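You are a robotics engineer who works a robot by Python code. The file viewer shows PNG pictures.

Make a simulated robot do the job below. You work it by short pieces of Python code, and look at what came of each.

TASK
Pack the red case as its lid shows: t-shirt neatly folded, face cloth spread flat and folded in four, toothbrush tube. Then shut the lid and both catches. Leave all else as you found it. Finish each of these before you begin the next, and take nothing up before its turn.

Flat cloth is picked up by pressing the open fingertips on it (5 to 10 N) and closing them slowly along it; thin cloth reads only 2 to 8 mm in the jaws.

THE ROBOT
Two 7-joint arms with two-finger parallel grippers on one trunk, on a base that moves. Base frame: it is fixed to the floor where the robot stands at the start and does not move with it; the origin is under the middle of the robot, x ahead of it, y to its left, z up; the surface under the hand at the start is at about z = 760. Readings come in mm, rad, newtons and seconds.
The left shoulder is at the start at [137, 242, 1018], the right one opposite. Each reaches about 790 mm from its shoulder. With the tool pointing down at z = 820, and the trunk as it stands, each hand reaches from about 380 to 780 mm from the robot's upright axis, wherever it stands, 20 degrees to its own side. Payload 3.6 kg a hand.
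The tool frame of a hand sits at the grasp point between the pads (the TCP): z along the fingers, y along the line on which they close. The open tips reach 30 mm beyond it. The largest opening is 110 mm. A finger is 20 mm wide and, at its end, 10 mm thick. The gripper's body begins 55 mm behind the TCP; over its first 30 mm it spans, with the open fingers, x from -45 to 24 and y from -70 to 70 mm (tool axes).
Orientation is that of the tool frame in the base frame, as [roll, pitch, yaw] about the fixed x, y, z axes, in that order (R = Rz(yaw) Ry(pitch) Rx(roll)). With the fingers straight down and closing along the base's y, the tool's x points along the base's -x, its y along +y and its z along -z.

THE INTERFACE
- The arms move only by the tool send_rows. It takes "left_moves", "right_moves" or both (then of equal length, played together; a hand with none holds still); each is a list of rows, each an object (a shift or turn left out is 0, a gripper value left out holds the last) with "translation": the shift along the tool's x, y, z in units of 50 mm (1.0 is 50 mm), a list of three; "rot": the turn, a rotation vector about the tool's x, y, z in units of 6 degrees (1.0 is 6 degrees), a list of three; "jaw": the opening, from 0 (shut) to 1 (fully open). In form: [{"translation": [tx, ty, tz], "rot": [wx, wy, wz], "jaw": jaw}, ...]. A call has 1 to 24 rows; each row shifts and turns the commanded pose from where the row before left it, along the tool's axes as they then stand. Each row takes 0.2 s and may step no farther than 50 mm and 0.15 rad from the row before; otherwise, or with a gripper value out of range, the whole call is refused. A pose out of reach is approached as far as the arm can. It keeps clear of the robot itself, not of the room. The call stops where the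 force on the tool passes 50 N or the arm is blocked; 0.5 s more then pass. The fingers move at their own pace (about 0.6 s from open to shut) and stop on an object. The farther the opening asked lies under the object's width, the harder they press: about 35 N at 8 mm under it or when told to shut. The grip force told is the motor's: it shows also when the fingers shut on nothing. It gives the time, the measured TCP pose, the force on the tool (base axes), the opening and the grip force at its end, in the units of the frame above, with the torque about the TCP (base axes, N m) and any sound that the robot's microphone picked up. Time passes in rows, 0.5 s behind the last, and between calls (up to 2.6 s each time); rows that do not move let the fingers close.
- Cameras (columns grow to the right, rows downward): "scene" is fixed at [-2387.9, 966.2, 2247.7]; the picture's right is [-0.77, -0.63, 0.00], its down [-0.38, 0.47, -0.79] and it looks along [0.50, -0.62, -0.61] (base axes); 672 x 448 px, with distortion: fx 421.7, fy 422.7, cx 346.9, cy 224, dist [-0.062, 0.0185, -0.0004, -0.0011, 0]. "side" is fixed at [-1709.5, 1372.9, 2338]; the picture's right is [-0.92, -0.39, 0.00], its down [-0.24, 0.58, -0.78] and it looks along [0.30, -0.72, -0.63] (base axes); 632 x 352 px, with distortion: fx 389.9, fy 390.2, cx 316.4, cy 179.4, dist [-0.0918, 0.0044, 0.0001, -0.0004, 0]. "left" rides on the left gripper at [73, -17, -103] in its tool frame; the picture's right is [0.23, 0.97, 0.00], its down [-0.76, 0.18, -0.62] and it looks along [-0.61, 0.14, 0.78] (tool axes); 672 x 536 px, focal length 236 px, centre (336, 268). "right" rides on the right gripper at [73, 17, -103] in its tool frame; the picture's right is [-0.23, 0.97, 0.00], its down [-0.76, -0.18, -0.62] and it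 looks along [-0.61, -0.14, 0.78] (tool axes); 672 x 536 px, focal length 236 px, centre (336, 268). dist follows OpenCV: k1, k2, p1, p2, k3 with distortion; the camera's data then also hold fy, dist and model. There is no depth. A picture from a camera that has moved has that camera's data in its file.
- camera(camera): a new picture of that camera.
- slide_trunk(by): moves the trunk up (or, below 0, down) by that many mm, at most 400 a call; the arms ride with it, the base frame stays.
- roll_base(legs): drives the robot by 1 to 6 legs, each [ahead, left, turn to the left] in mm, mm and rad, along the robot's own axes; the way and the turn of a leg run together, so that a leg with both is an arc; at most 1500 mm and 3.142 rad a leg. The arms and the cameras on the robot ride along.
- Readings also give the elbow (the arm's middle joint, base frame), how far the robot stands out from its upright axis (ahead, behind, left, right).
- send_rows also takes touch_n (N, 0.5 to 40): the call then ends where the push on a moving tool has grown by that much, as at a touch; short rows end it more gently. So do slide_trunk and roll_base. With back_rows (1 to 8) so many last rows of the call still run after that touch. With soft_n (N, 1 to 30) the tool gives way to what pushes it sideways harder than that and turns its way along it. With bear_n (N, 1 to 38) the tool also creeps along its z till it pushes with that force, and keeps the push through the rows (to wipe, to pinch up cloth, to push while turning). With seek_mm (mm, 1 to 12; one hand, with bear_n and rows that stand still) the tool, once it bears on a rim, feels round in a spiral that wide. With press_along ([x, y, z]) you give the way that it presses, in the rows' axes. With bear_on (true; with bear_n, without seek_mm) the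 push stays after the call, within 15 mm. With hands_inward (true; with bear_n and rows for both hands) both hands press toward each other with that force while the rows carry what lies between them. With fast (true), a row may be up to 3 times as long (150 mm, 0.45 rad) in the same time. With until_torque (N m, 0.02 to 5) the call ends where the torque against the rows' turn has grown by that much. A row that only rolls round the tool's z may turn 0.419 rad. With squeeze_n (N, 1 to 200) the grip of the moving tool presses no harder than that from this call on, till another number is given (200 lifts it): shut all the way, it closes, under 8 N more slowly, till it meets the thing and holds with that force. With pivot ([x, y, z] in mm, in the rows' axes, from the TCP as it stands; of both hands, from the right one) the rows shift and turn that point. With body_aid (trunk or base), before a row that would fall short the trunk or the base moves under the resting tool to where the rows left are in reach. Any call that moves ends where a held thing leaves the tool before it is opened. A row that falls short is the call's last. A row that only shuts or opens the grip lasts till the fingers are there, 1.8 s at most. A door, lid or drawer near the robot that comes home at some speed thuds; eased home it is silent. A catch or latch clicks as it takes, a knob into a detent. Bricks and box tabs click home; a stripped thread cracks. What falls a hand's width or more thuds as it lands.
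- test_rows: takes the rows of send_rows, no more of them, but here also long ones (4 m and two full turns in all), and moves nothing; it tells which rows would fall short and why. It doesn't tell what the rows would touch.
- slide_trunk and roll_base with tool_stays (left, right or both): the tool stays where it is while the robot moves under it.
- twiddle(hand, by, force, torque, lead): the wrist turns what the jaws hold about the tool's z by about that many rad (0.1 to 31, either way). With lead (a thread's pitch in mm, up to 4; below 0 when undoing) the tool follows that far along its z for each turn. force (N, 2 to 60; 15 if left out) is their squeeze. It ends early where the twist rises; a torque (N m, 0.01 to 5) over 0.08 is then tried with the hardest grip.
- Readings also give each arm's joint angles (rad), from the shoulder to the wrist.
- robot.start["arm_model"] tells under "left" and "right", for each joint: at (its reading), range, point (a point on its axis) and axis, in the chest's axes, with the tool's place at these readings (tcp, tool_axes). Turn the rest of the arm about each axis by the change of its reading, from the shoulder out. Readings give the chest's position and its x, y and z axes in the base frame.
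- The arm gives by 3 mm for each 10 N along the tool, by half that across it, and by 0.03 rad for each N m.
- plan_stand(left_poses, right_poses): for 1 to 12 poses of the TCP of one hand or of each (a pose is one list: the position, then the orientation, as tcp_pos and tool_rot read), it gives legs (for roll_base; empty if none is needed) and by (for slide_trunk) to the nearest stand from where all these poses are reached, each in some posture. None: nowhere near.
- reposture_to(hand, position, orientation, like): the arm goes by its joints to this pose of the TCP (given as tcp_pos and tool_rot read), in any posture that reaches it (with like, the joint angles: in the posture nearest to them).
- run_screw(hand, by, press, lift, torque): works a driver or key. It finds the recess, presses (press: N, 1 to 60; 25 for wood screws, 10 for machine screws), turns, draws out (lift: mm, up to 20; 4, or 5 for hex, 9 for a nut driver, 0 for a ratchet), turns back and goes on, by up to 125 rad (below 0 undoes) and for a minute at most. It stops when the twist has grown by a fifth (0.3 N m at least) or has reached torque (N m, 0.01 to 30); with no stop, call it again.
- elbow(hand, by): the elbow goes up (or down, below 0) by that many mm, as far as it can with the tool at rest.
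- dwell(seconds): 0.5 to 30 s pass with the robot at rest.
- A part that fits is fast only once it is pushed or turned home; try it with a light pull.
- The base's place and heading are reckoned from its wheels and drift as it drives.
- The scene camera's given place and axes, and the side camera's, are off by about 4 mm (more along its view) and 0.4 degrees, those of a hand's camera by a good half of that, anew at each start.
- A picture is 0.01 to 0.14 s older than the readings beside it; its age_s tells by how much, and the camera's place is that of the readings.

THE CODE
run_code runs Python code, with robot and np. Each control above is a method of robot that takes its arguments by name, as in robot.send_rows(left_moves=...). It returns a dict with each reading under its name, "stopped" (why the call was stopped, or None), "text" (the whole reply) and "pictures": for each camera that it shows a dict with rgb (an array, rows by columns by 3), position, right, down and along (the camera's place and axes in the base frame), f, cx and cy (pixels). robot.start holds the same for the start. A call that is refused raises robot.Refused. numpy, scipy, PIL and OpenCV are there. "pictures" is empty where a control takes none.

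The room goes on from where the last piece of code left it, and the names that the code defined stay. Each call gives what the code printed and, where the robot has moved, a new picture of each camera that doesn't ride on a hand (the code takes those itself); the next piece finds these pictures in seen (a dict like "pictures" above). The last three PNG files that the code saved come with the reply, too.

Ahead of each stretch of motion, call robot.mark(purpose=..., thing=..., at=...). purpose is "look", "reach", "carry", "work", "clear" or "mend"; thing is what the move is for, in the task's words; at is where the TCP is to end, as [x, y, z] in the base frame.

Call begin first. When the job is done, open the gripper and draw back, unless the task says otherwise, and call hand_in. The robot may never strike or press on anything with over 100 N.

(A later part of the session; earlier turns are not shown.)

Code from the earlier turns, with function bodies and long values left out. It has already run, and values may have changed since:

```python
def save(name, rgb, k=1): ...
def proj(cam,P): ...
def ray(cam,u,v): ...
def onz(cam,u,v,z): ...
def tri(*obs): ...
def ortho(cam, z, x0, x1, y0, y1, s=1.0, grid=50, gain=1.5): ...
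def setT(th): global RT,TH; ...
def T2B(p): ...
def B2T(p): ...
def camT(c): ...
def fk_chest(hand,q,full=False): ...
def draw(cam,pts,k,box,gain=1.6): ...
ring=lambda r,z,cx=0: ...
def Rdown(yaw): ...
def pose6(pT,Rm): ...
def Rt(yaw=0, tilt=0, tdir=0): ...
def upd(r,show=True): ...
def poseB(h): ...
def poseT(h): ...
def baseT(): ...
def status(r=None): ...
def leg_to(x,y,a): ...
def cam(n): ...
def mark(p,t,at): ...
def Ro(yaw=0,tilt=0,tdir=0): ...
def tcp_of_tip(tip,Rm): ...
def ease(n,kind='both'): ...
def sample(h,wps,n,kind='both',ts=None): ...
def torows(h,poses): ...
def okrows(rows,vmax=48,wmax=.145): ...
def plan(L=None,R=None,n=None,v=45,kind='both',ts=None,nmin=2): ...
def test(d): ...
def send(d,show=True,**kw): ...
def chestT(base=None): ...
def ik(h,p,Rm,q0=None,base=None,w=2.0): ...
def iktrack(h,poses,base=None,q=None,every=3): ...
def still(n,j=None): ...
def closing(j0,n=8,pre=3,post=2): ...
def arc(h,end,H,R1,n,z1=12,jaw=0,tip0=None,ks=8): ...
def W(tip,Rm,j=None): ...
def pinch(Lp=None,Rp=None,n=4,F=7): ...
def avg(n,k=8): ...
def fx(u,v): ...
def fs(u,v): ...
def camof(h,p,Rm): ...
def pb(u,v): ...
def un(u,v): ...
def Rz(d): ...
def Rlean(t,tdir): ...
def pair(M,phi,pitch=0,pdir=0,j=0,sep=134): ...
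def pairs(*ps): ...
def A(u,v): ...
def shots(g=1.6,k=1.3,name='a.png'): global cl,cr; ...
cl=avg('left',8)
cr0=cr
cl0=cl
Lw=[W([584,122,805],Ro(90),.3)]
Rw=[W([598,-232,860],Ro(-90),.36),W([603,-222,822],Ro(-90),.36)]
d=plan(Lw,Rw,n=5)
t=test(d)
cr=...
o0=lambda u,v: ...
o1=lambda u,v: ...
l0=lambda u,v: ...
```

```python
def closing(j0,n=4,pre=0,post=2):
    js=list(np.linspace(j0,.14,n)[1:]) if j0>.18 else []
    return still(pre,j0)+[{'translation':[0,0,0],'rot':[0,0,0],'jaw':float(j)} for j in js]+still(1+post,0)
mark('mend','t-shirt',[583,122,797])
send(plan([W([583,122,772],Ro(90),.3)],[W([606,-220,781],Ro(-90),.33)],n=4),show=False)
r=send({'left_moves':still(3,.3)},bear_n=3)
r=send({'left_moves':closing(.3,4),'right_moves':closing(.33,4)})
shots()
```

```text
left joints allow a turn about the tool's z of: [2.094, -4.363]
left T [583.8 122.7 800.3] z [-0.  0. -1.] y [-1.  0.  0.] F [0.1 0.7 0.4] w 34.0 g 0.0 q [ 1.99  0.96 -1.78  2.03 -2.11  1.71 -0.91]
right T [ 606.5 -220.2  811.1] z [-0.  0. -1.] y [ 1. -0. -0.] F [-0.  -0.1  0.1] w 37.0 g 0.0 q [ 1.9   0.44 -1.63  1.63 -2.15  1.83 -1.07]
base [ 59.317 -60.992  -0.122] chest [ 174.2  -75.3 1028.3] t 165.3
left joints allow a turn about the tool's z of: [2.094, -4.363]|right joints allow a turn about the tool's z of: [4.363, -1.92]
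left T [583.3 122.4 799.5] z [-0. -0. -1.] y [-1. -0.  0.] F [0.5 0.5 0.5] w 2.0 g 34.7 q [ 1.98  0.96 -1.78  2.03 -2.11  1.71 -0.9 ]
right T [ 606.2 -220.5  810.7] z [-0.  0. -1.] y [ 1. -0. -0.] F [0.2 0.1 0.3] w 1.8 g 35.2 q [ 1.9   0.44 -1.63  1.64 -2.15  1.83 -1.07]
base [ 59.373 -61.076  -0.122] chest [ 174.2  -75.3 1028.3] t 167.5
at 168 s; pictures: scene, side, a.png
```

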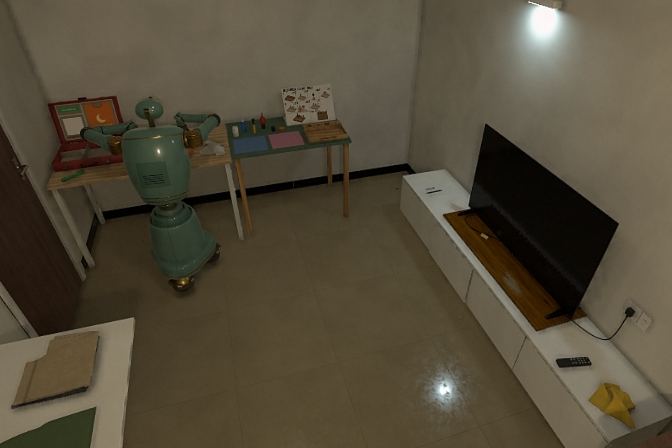

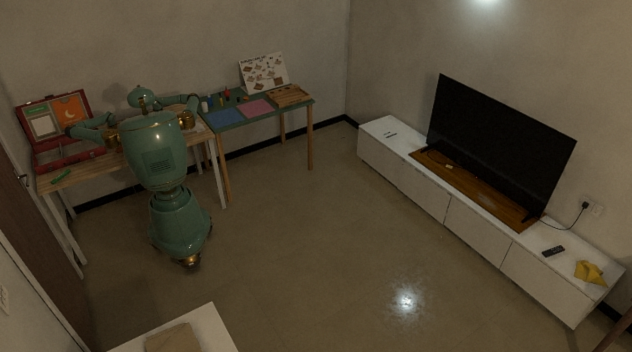

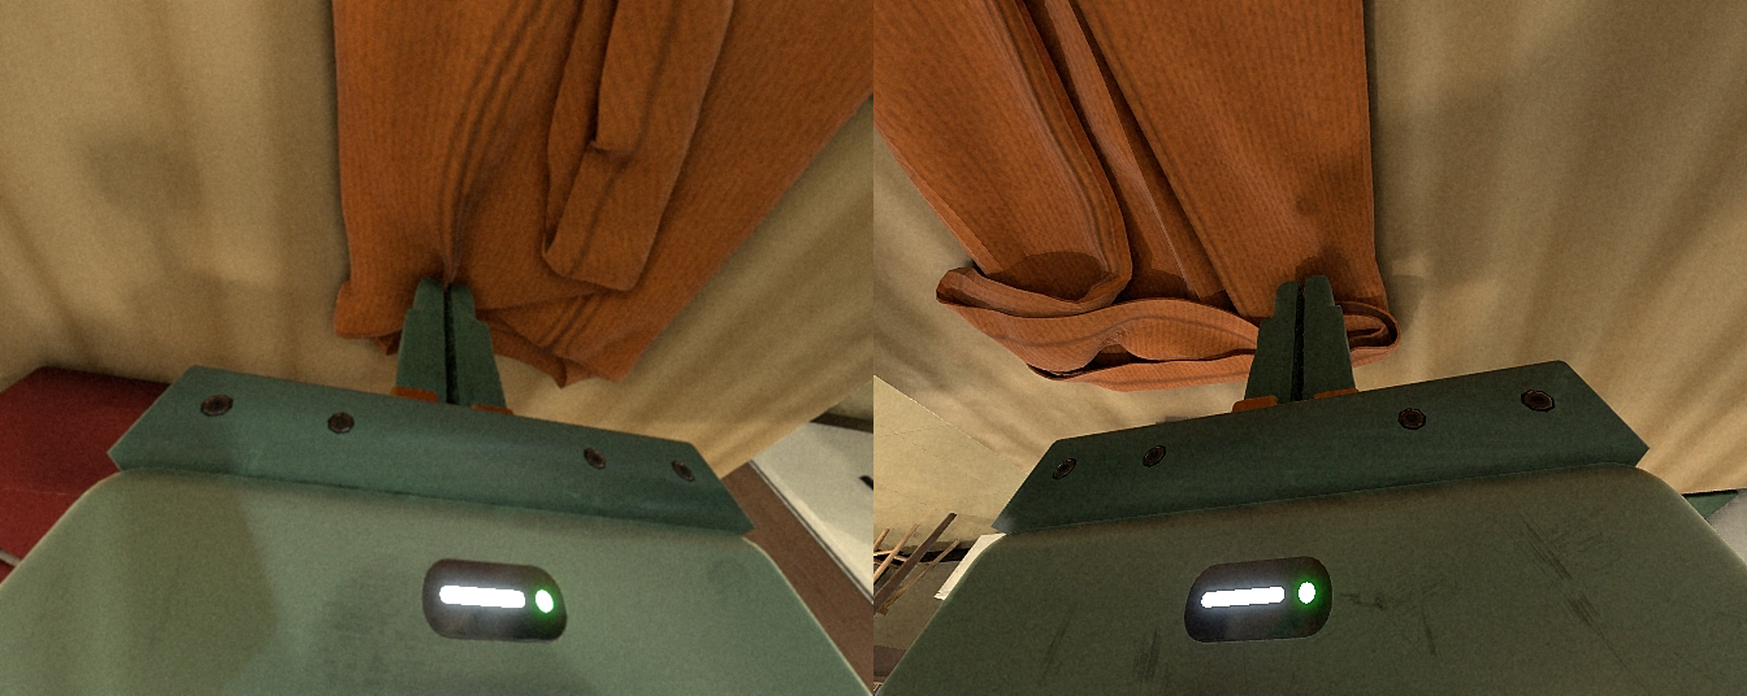

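```python
Lw=[W([592,124,800],Ro(90),0),W([620,132,860],Ro(90),0),W([630,140,900],Ro(90),0)]
Rw=[W([610,-235,815],Ro(-90),0),W([625,-265,885],Ro(-90),0),W([630,-280,930],Ro(-90),0)]
d=plan(Lw,Rw,n=8); t=test(d)
if 'every row' in t['text']:
    mark('mend','t-shirt',Lw[-1][0]); r=send(d); shots()
for base in [None]:
  for x,t in [(820,45),(850,55),(870,65)]:
    for h,y,z,yaw in [('left',140,1205,90),('right',-290,1240,-90)]:
        w=W([x,y,z],Ro(yaw,t,0)); q,e,er,pts=ik(h,w[0],w[1],base=base,w=.5); print(x,t,h,round(e,1),round(er,2),np.round(q,2),np.round(pts[3]))
```

```text
8 rows: every row is in reach
left joints allow a turn about the tool's z of: [1.745, -4.712]|right joints allow a turn about the tool's z of: [4.887, -1.571]
left T [629.5 139.1 930.3] z [-0.  0. -1.] y [-1. -0.  0.] F [-0.1 -0.8 -0.3] w 2.0 g 35.0 q [ 2.27  0.9  -1.75  1.79 -1.99  2.   -1.24]
right T [ 629.8 -279.2  960.5] z [ 0.  0. -1.] y [ 1. -0.  0.] F [ 0.2  1.2 -0.3] w 1.8 g 34.9 q [ 2.22  0.51 -1.65  1.48 -2.    2.07 -1.42]
base [ 59.234 -61.047  -0.122] chest [ 174.2  -75.3 1028.3] t 169.5
820 45 left 0.0 0.0 [ 2.6   0.51 -1.68  0.96 -2.15  1.74 -1.56] [ 454.  264. 1204.]
820 45 right 15.8 0.03 [ 2.56 -0.04 -1.69  0.19 -1.9   1.65 -1.92] [ 415. -304. 1209.]
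850 55 left 0.0 0.0 [ 2.51  0.57 -1.58  1.07 -2.29  1.56 -1.41] [ 465.  278. 1181.]
850 55 right 6.8 0.01 [ 2.5  -0.05 -1.6   0.19 -1.94  1.41 -1.81] [ 423. -303. 1198.]
870 65 left 0.0 0.0 [ 2.47  0.63 -1.6   1.2  -2.36  1.35 -1.2 ] [ 465.  295. 1166.]
870 65 right 0.0 0.0 [ 2.43  0.1  -1.47  0.52 -2.15  1.21 -1.53] [ 431. -352. 1183.]
at 170 s; pictures: scene, side, a.png
```

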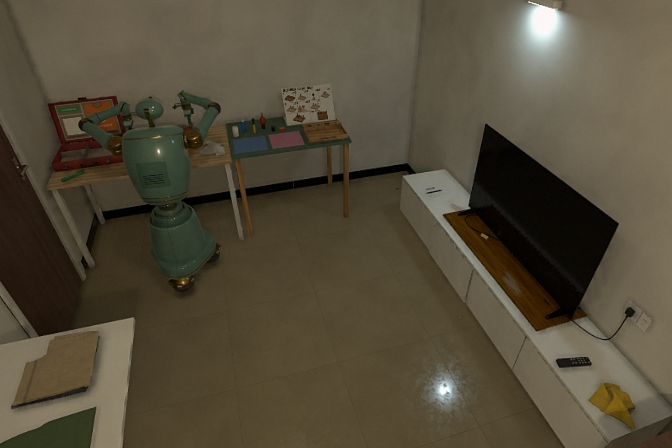

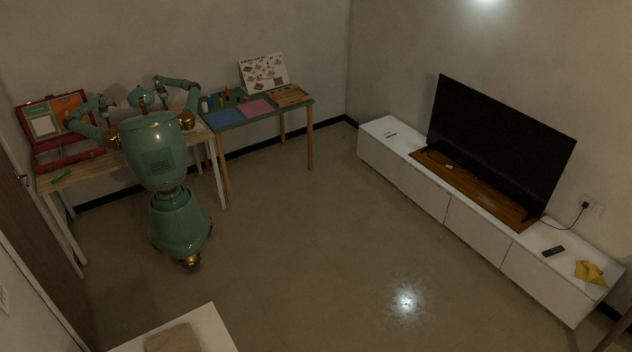

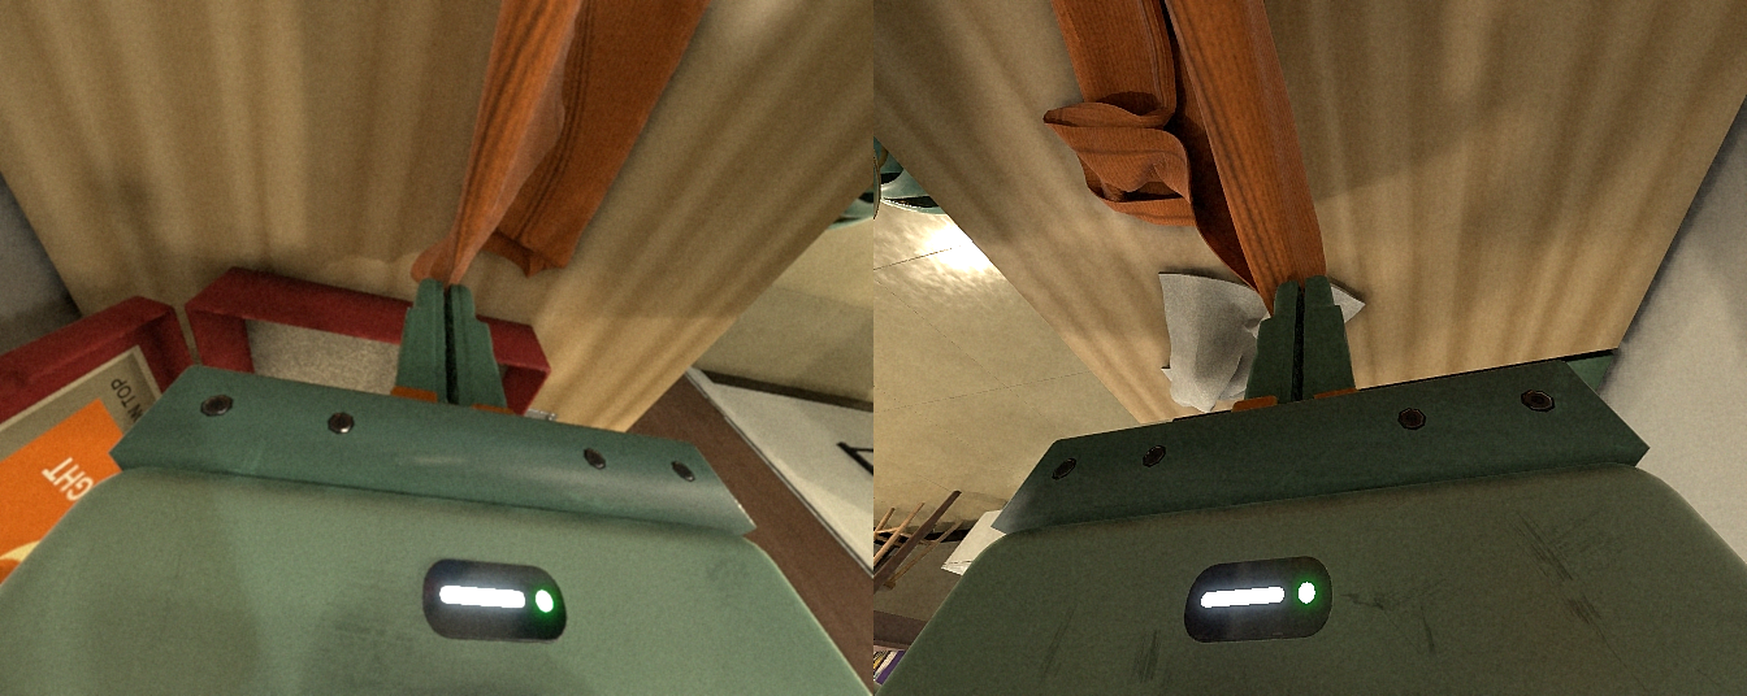

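```python
Lw=[W([640,138,1020],Ro(90,15,0),0),W([700,137,1150],Ro(90,40,0),0),W([800,136,1215],Ro(90,58,0),0),W([855,136,1215],Ro(90,66,0),0)]
Rw=[W([640,-280,1050],Ro(-90,15,0),0),W([700,-281,1180],Ro(-90,40,0),0),W([800,-282,1245],Ro(-90,58,0),0),W([855,-282,1245],Ro(-90,66,0),0)]
d=plan(Lw,Rw,n=22); print([okrows(v) for v in d.values()]); t=test(d)
if 'every row' in t['text']:
    mark('mend','t-shirt',Lw[-1][0]); r=send(d); shots()
    cs=avg('scene',4); cd=avg('side',4)
    save('b.png',np.hstack([draw(cd,[],5,(60,60,230,200),1.8),draw(cs,[],5,(90,60,260,200),1.8)]))
```

```text
[True, True]
22 rows: every row is in reach
left joints allow a turn about the tool's z of: [1.92, -4.363]|right joints allow a turn about the tool's z of: [4.538, -1.571]
left T [ 827.1  134.7 1226.9] z [ 0.92 -0.   -0.4 ] y [-0.4   0.   -0.92] F [ 1.   2.2 -1.3] w 2.0 g 33.8 q [ 2.45  0.66 -1.53  1.28 -2.45  1.42 -1.2 ]
right T [ 828.  -281.2 1256.6] z [ 0.91  0.   -0.41] y [0.41 0.01 0.91] F [-0.4  0.7 -0.6] w 1.8 g 35.1 q [ 2.41  0.18 -1.38  0.73 -2.31  1.28 -1.44]
base [ 59.234 -61.047  -0.122] chest [ 174.1  -75.3 1028.5] t 176.2
at 178 s; pictures: scene, side, a.png, b.png
```

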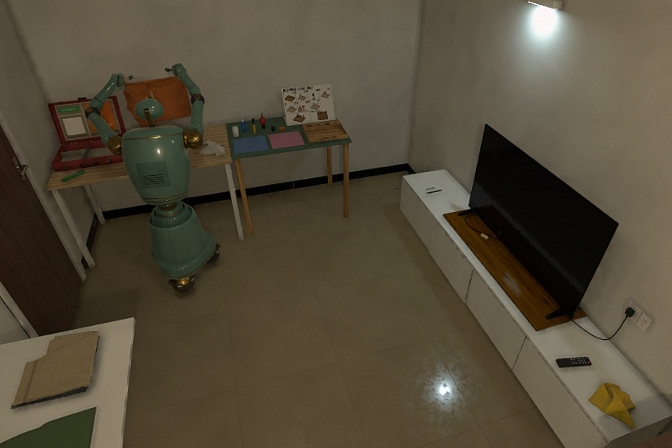

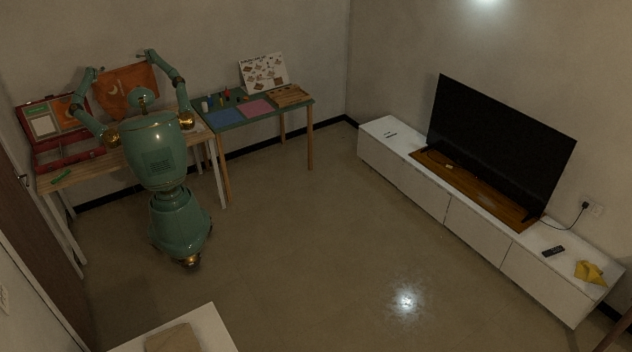

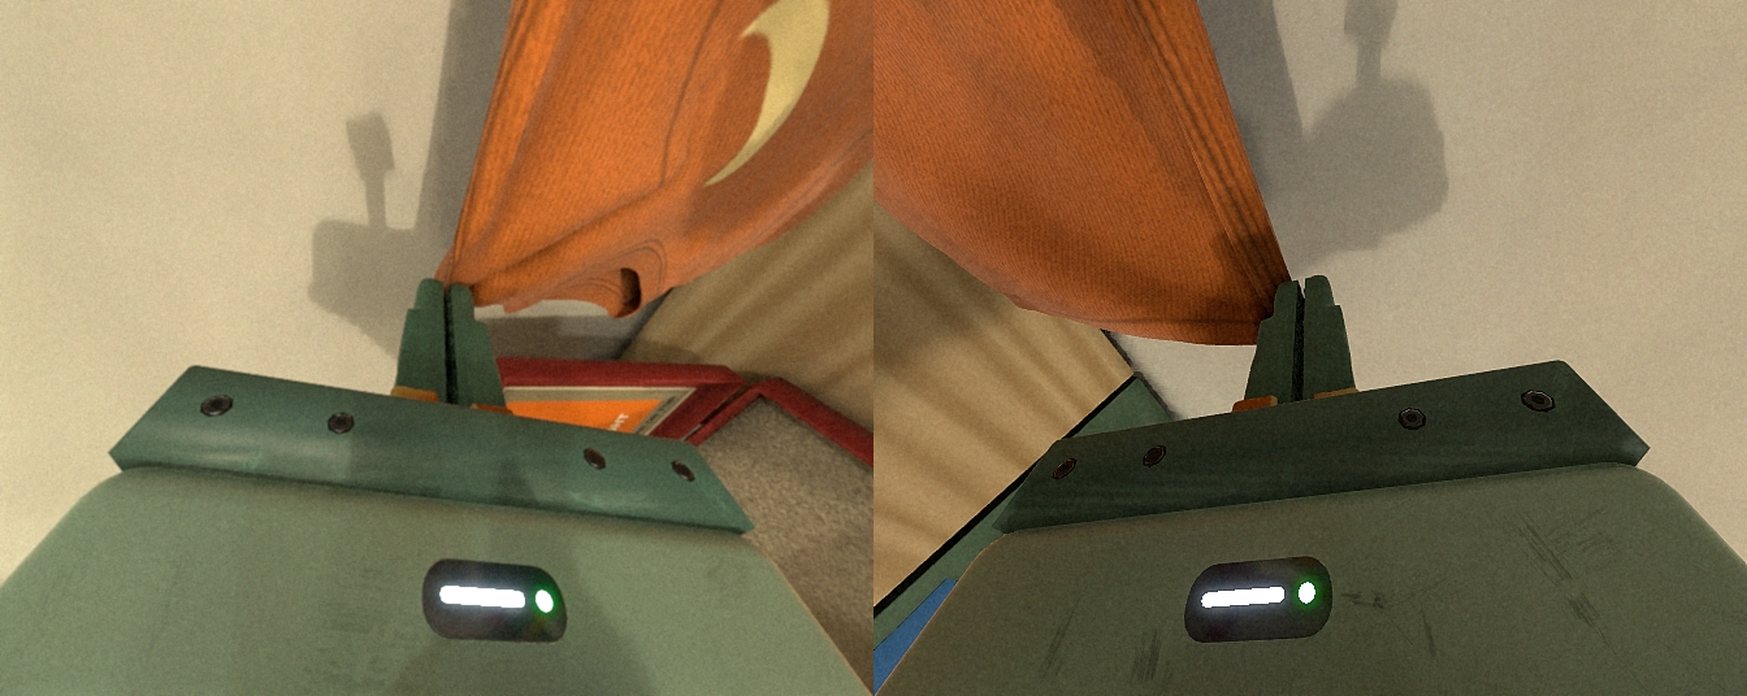

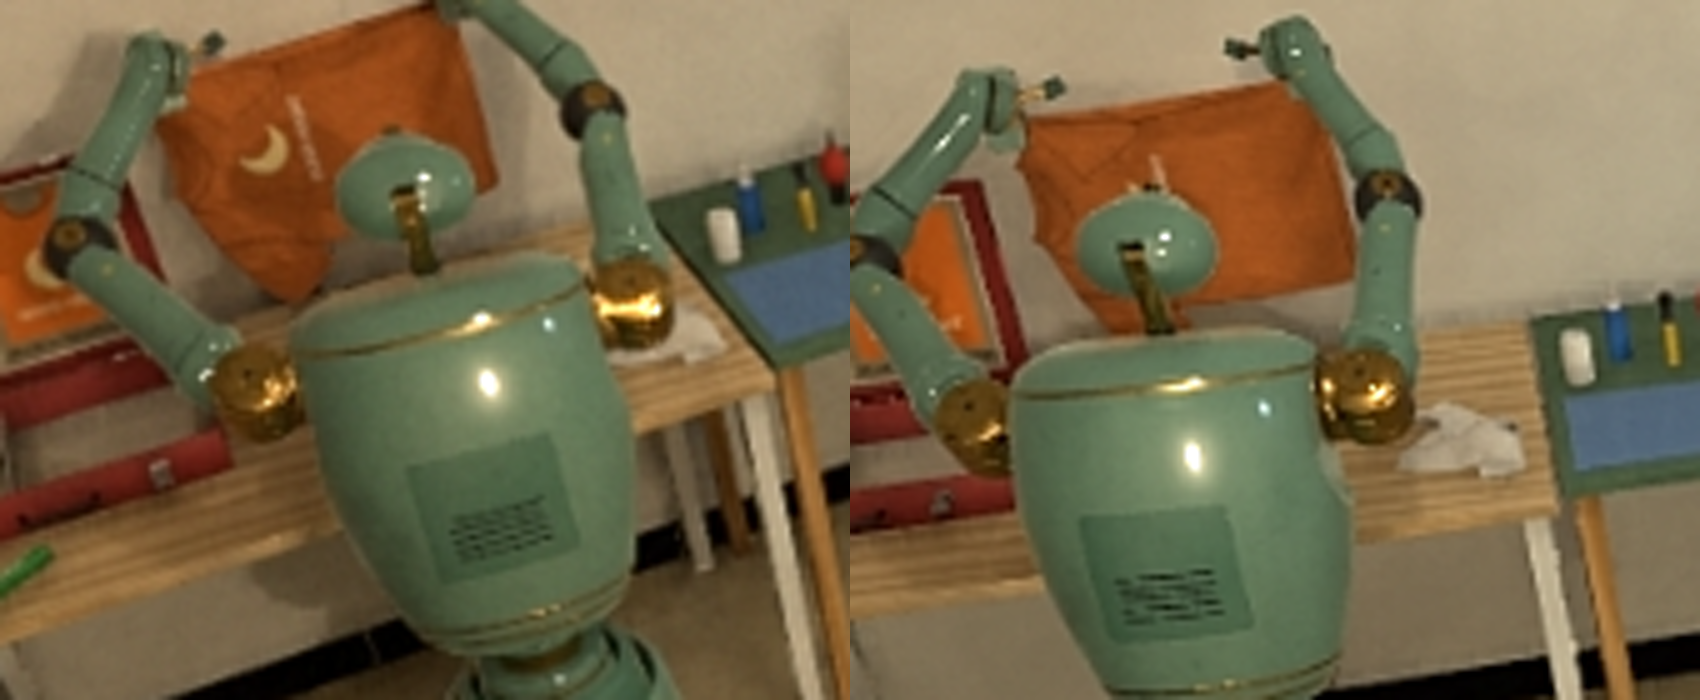

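```python
def both(x,z,t,dx=0,dz=30,yl=138,yr=-279):
    return W([x,yl,z],Ro(90,abs(t),0 if t>=0 else 180),0), W([x+dx,yr,z+dz],Ro(-90,abs(t),0 if t>=0 else 180),0)
Lw,Rw=pairs(both(828,1187,60),both(742,1108,45,-5),both(625,1020,25,-10,28),both(515,940,5,-16,25),both(442,897,-14,-20,23))
d=plan(Lw,Rw,n=24); print([okrows(v) for v in d.values()]); t=test(d)
if 'every row' in t['text']:
    mark('mend','t-shirt',Lw[-1][0]); r=send(d); shots()
    save('b.png',np.hstack([ortho(cl,765,350,900,-130,260,2,gain=1.7),ortho(cr,765,350,900,-380,10,2,gain=1.7)]))
```

```text
[True, True]
24 rows: every row is in reach
left joints allow a turn about the tool's z of: [2.094, -4.189]|right joints allow a turn about the tool's z of: [4.363, -1.92]
left T [448.3 137.7 927.5] z [-0.24 -0.   -0.97] y [-0.97 -0.    0.24] F [ 0.1 -0.7  0.1] w 2.0 g 34.1 q [ 2.29  1.12 -1.65  2.34 -1.73  2.1  -0.92]
right T [ 427.9 -277.3  950.2] z [-0.24  0.   -0.97] y [ 0.97 -0.   -0.24] F [ 0.2  0.5 -0.1] w 1.8 g 35.2 q [ 2.17  0.79 -1.47  2.17 -1.78  2.19 -1.  ]
base [ 59.317 -60.992  -0.122] chest [ 174.2  -75.1 1027.6] t 183.5
at 184 s; pictures: scene, side, a.png, b.png
```

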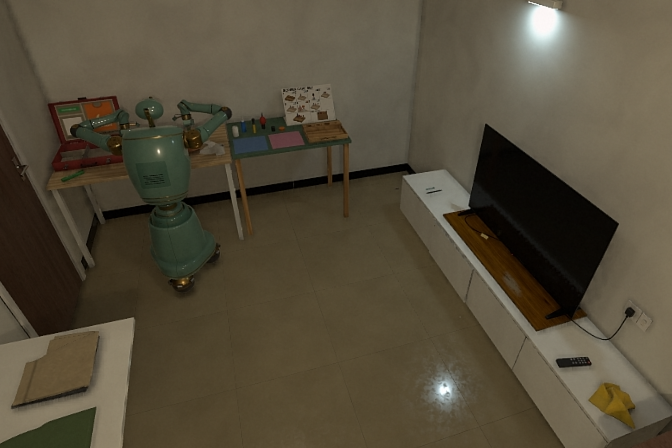

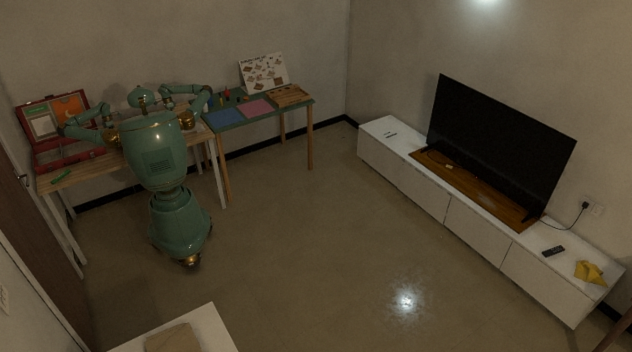

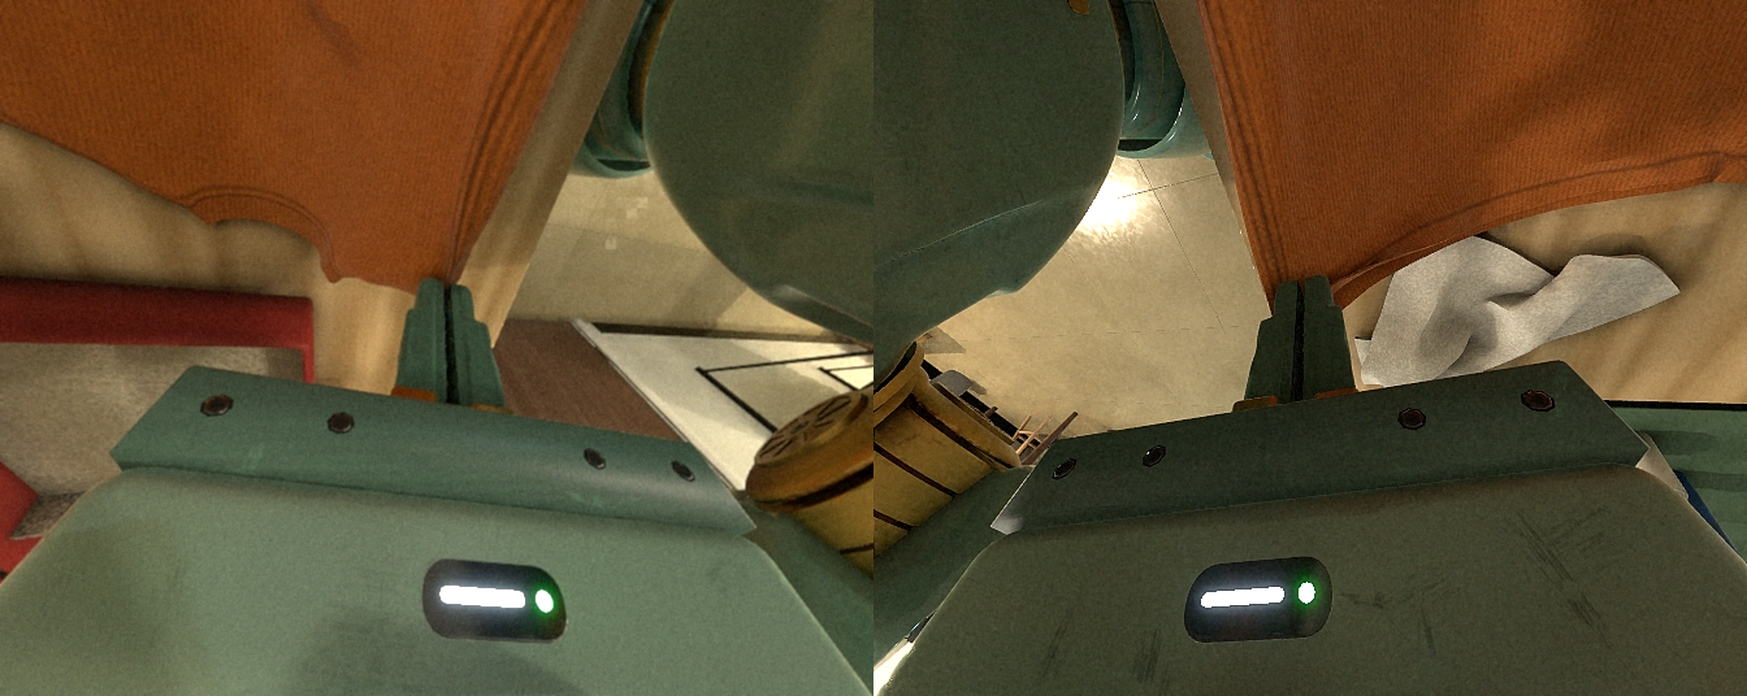

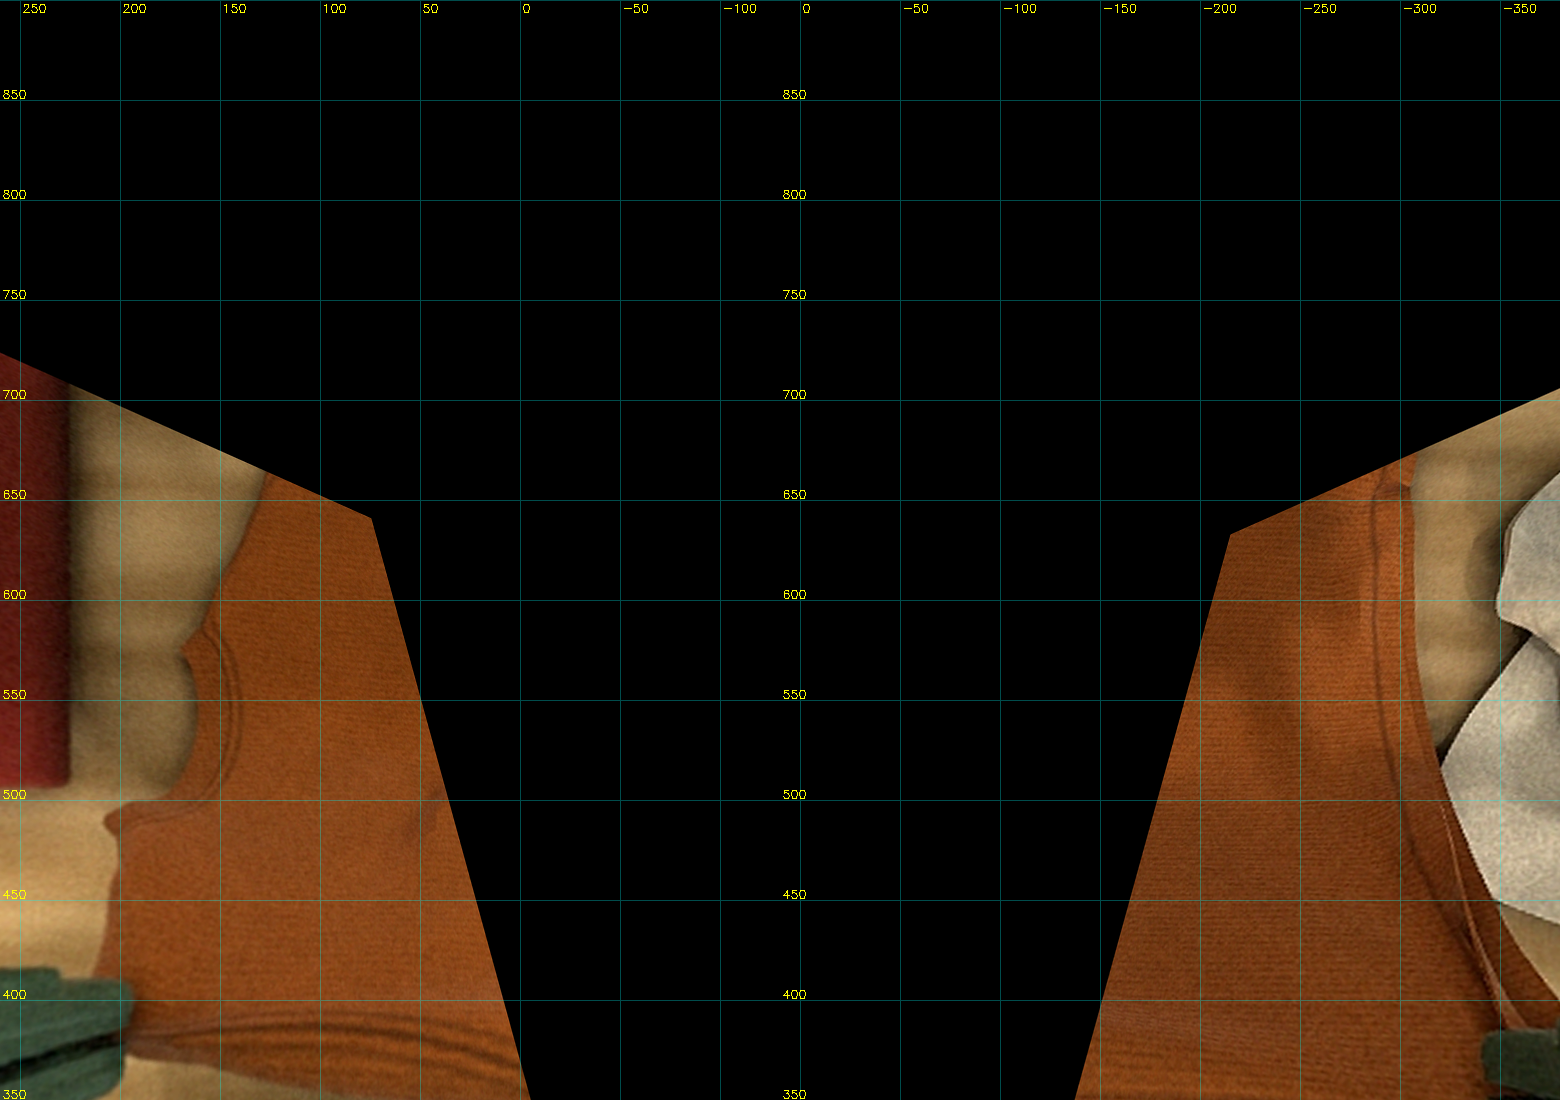

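```python
Lw=[W([424,143,850],Ro(90,17,180),0),W([416,148,808],Ro(90,18,180),0),W([440,149,804],Ro(90,20,180),0),W([464,149,782],Ro(90,24,180),0)]
Rw=[W([408,-273,880],Ro(-90,16,180),0),W([410,-268,843],Ro(-90,16,180),0),W([462,-267,828],Ro(-90,22,180),0),W([500,-267,782],Ro(-90,30,180),0)]
d=plan(Lw,Rw,n=13,ts=[.25,.5,.75,1]); print([okrows(v) for v in d.values()]); t=test(d)
if 'every row' in t['text']:
    mark('work','t-shirt',Lw[-1][0]); r=send(d); shots()
    save('b.png',np.hstack([ortho(cl,768,300,700,-130,260,2,gain=1.7),ortho(cr,768,300,700,-380,10,2,gain=1.7)]))
```

```text
[True, True]
13 rows: every row is in reach
left joints allow a turn about the tool's z of: [1.92, -4.538]|right joints allow a turn about the tool's z of: [4.712, -1.571]
left T [476.3 148.7 809.6] z [-0.41 -0.   -0.91] y [-0.91  0.    0.41] F [ 0.1 -1.4  0.3] w 2.0 g 34.2 q [ 2.02  1.08 -1.84  2.16 -1.84  1.9  -1.02]
right T [ 514.4 -266.7  807.2] z [-0.5  -0.   -0.87] y [ 0.87  0.   -0.5 ] F [-0.1  0.8  0.1] w 1.8 g 35.3 q [ 1.92  0.55 -1.75  1.65 -1.86  2.1  -1.31]
base [ 59.234 -61.047  -0.122] chest [ 174.2  -75.4 1028. ] t 187.3
at 187 s; pictures: scene, side, a.png, b.png
```

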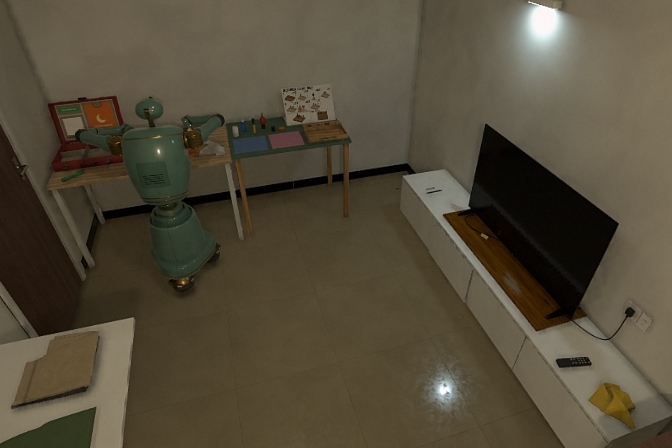

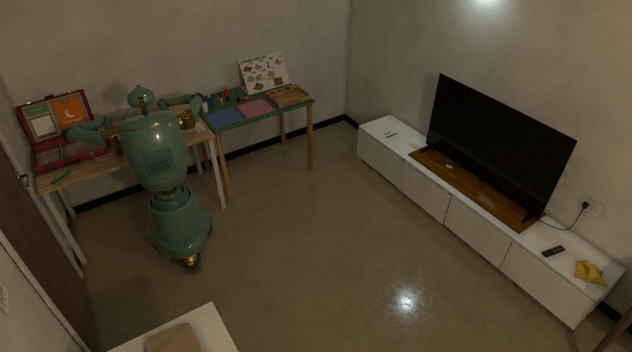

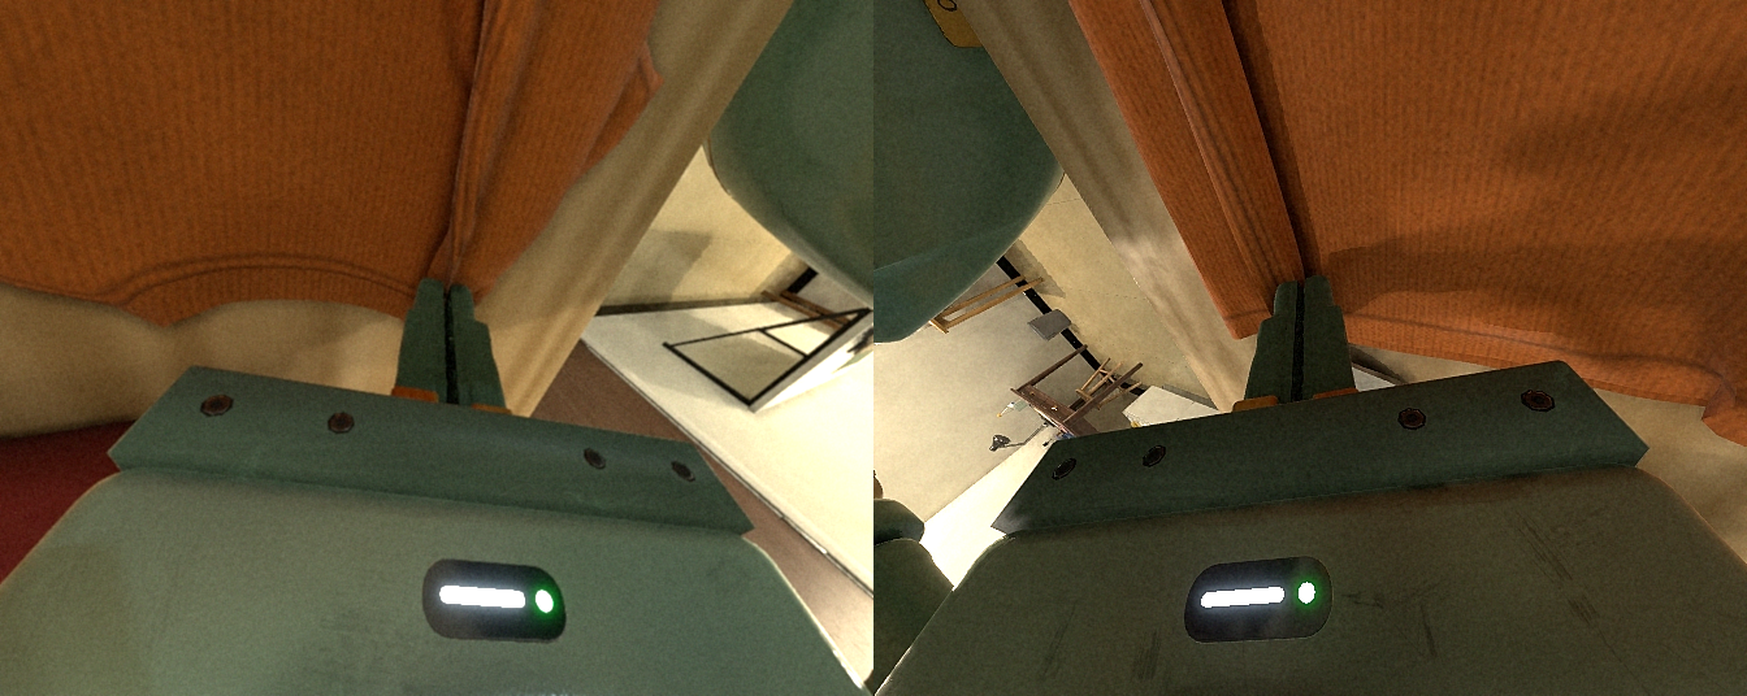

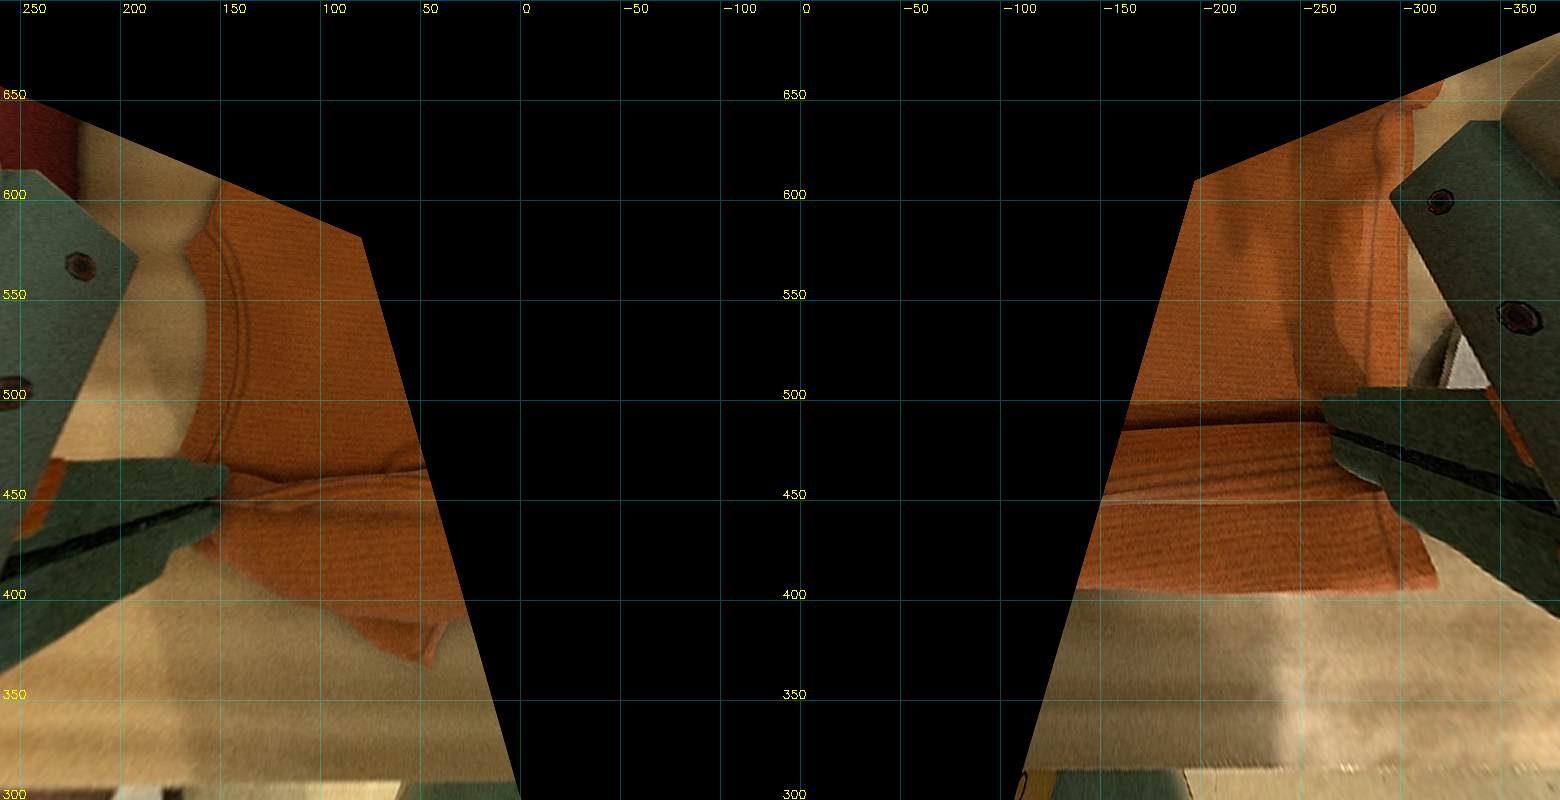

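```python
Lw=[W([465,149,783],Ro(90,20,180),.22),W([478,148,784],Ro(90,12,180),.24),W([490,140,830],Ro(90,5,180),.26),W([500,90,915],Ro(90),.33)]
Rw=[W([501,-267,782],Ro(-90,24,180),.22),W([525,-267,780],Ro(-90,10,180),.24),W([545,-267,830],Ro(-90),.26),W([600,-235,925],Ro(-90),.3)]
d=plan(Lw,Rw,n=12,ts=[.25,.45,.7,1],kind='lin'); print([okrows(v) for v in d.values()]); t=test(d)
if 'every row' in t['text']:
    mark('clear','t-shirt',Lw[-1][0]); r=send(d); shots()
    save('b.png',np.hstack([ortho(cl,768,330,850,-130,260,2,gain=1.7),ortho(cr,768,330,850,-380,10,2,gain=1.7)]))
```

```text
[True, True]
12 rows: every row is in reach
left joints allow a turn about the tool's z of: [2.269, -4.189]|right joints allow a turn about the tool's z of: [4.712, -1.745]
left T [499.2  89.6 944.7] z [-0.  0. -1.] y [-1.  0.  0.] F [ 0.5 -0.   0.3] w 36.2 g 0.1 q [ 2.29  0.93 -1.59  2.26 -1.88  2.03 -0.79]
right T [ 600.7 -235.1  955.2] z [-0.01  0.   -1.  ] y [ 1.    0.   -0.01] F [-0.2 -0.1  0. ] w 33.8 g 0.0 q [ 2.22  0.47 -1.61  1.6  -1.97  2.04 -1.24]
base [ 59.234 -61.047  -0.122] chest [ 174.2  -75.3 1028. ] t 190.3
at 190 s; pictures: scene, side, a.png, b.png
```

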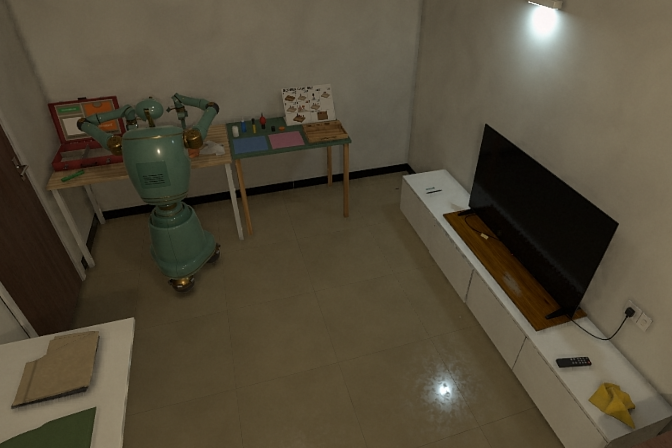

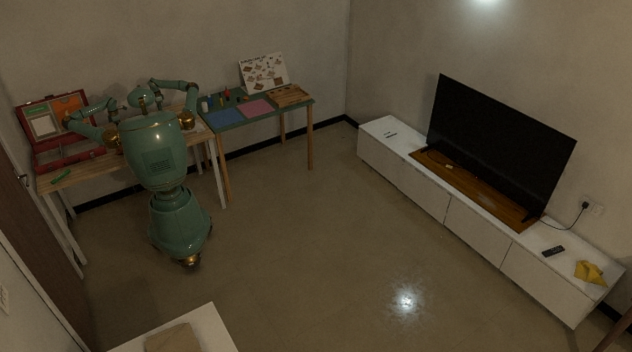

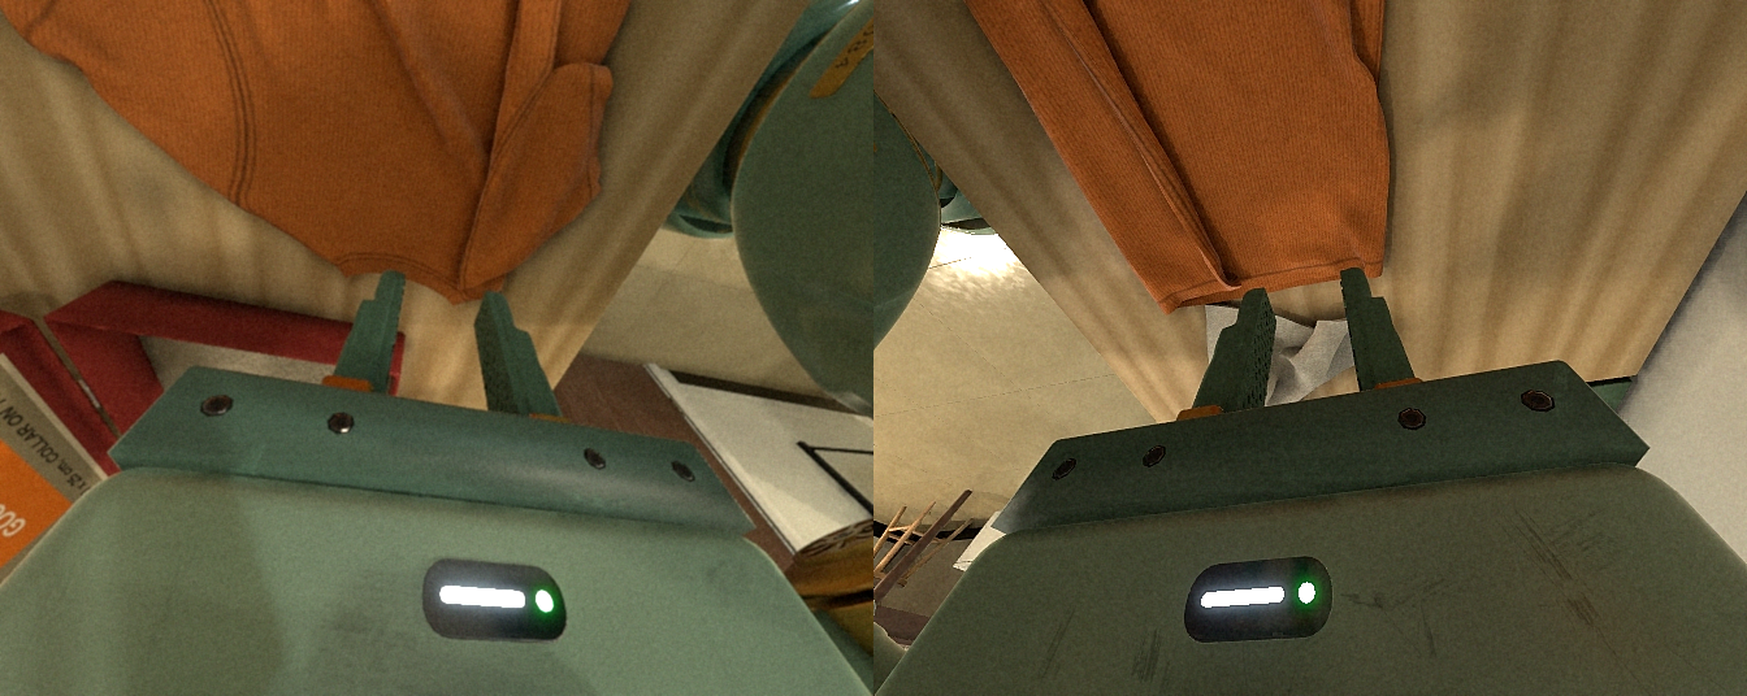

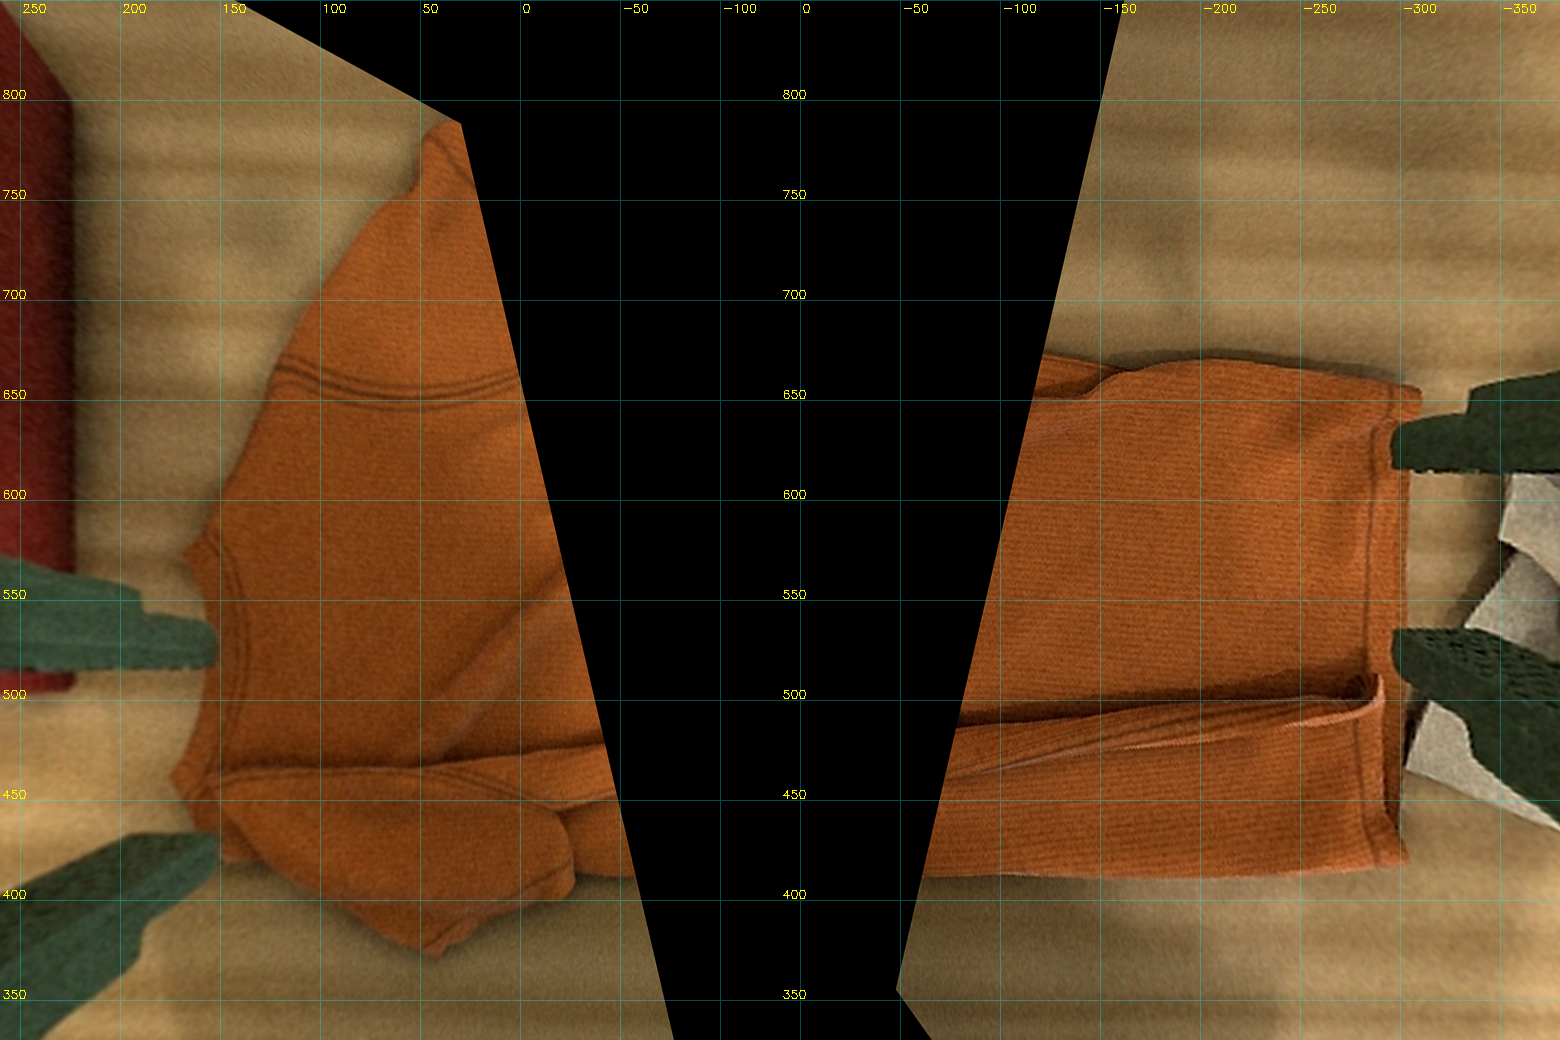

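```python
Lw=[W([440,55,860],Ro(120,10,135),.33),W([398,42,795],Ro(135,16,135),.33)]
Rw=[W([680,-255,880],Ro(-90),.33),W([705,-268,840],Ro(-90),.36)]
d=plan(Lw,Rw,v=36); t=test(d)
if 'every row' in t['text']:
    mark('reach','t-shirt',Lw[-1][0]); r=send(d); shots()
    cr=avg('right',5); cl=avg('left',4)
    save('b.png',np.hstack([ortho(cl,770,330,560,-60,170,3.3,gain=1.7),ortho(cr,770,540,770,-350,-120,3.3,gain=1.7)]))
    save('c.png',draw(cr,[],3,(100,0,560,320),2.2))
```

```text
8 rows: every row is in reach
left joints allow a turn about the tool's z of: [3.491, -2.967]|right joints allow a turn about the tool's z of: [4.887, -1.396]
left T [404.2  35.6 824.3] z [-0.19  0.2  -0.96] y [-0.71 -0.71 -0.  ] F [-0.1 -0.3  1.3] w 36.2 g 0.0 q [ 1.93  0.59 -1.66  2.39 -2.01  1.98  0.48]
right T [ 705.3 -268.2  870.6] z [-0.  0. -1.] y [ 1.   -0.01 -0.  ] F [0.3 0.1 0.2] w 40.8 g 0.1 q [ 2.04  0.3  -1.72  1.08 -2.    1.88 -1.52]
base [ 59.234 -61.047  -0.122] chest [ 173.4  -75.4 1029.6] t 192.5
at 193 s; pictures: scene, side, a.png, b.png, c.png
```

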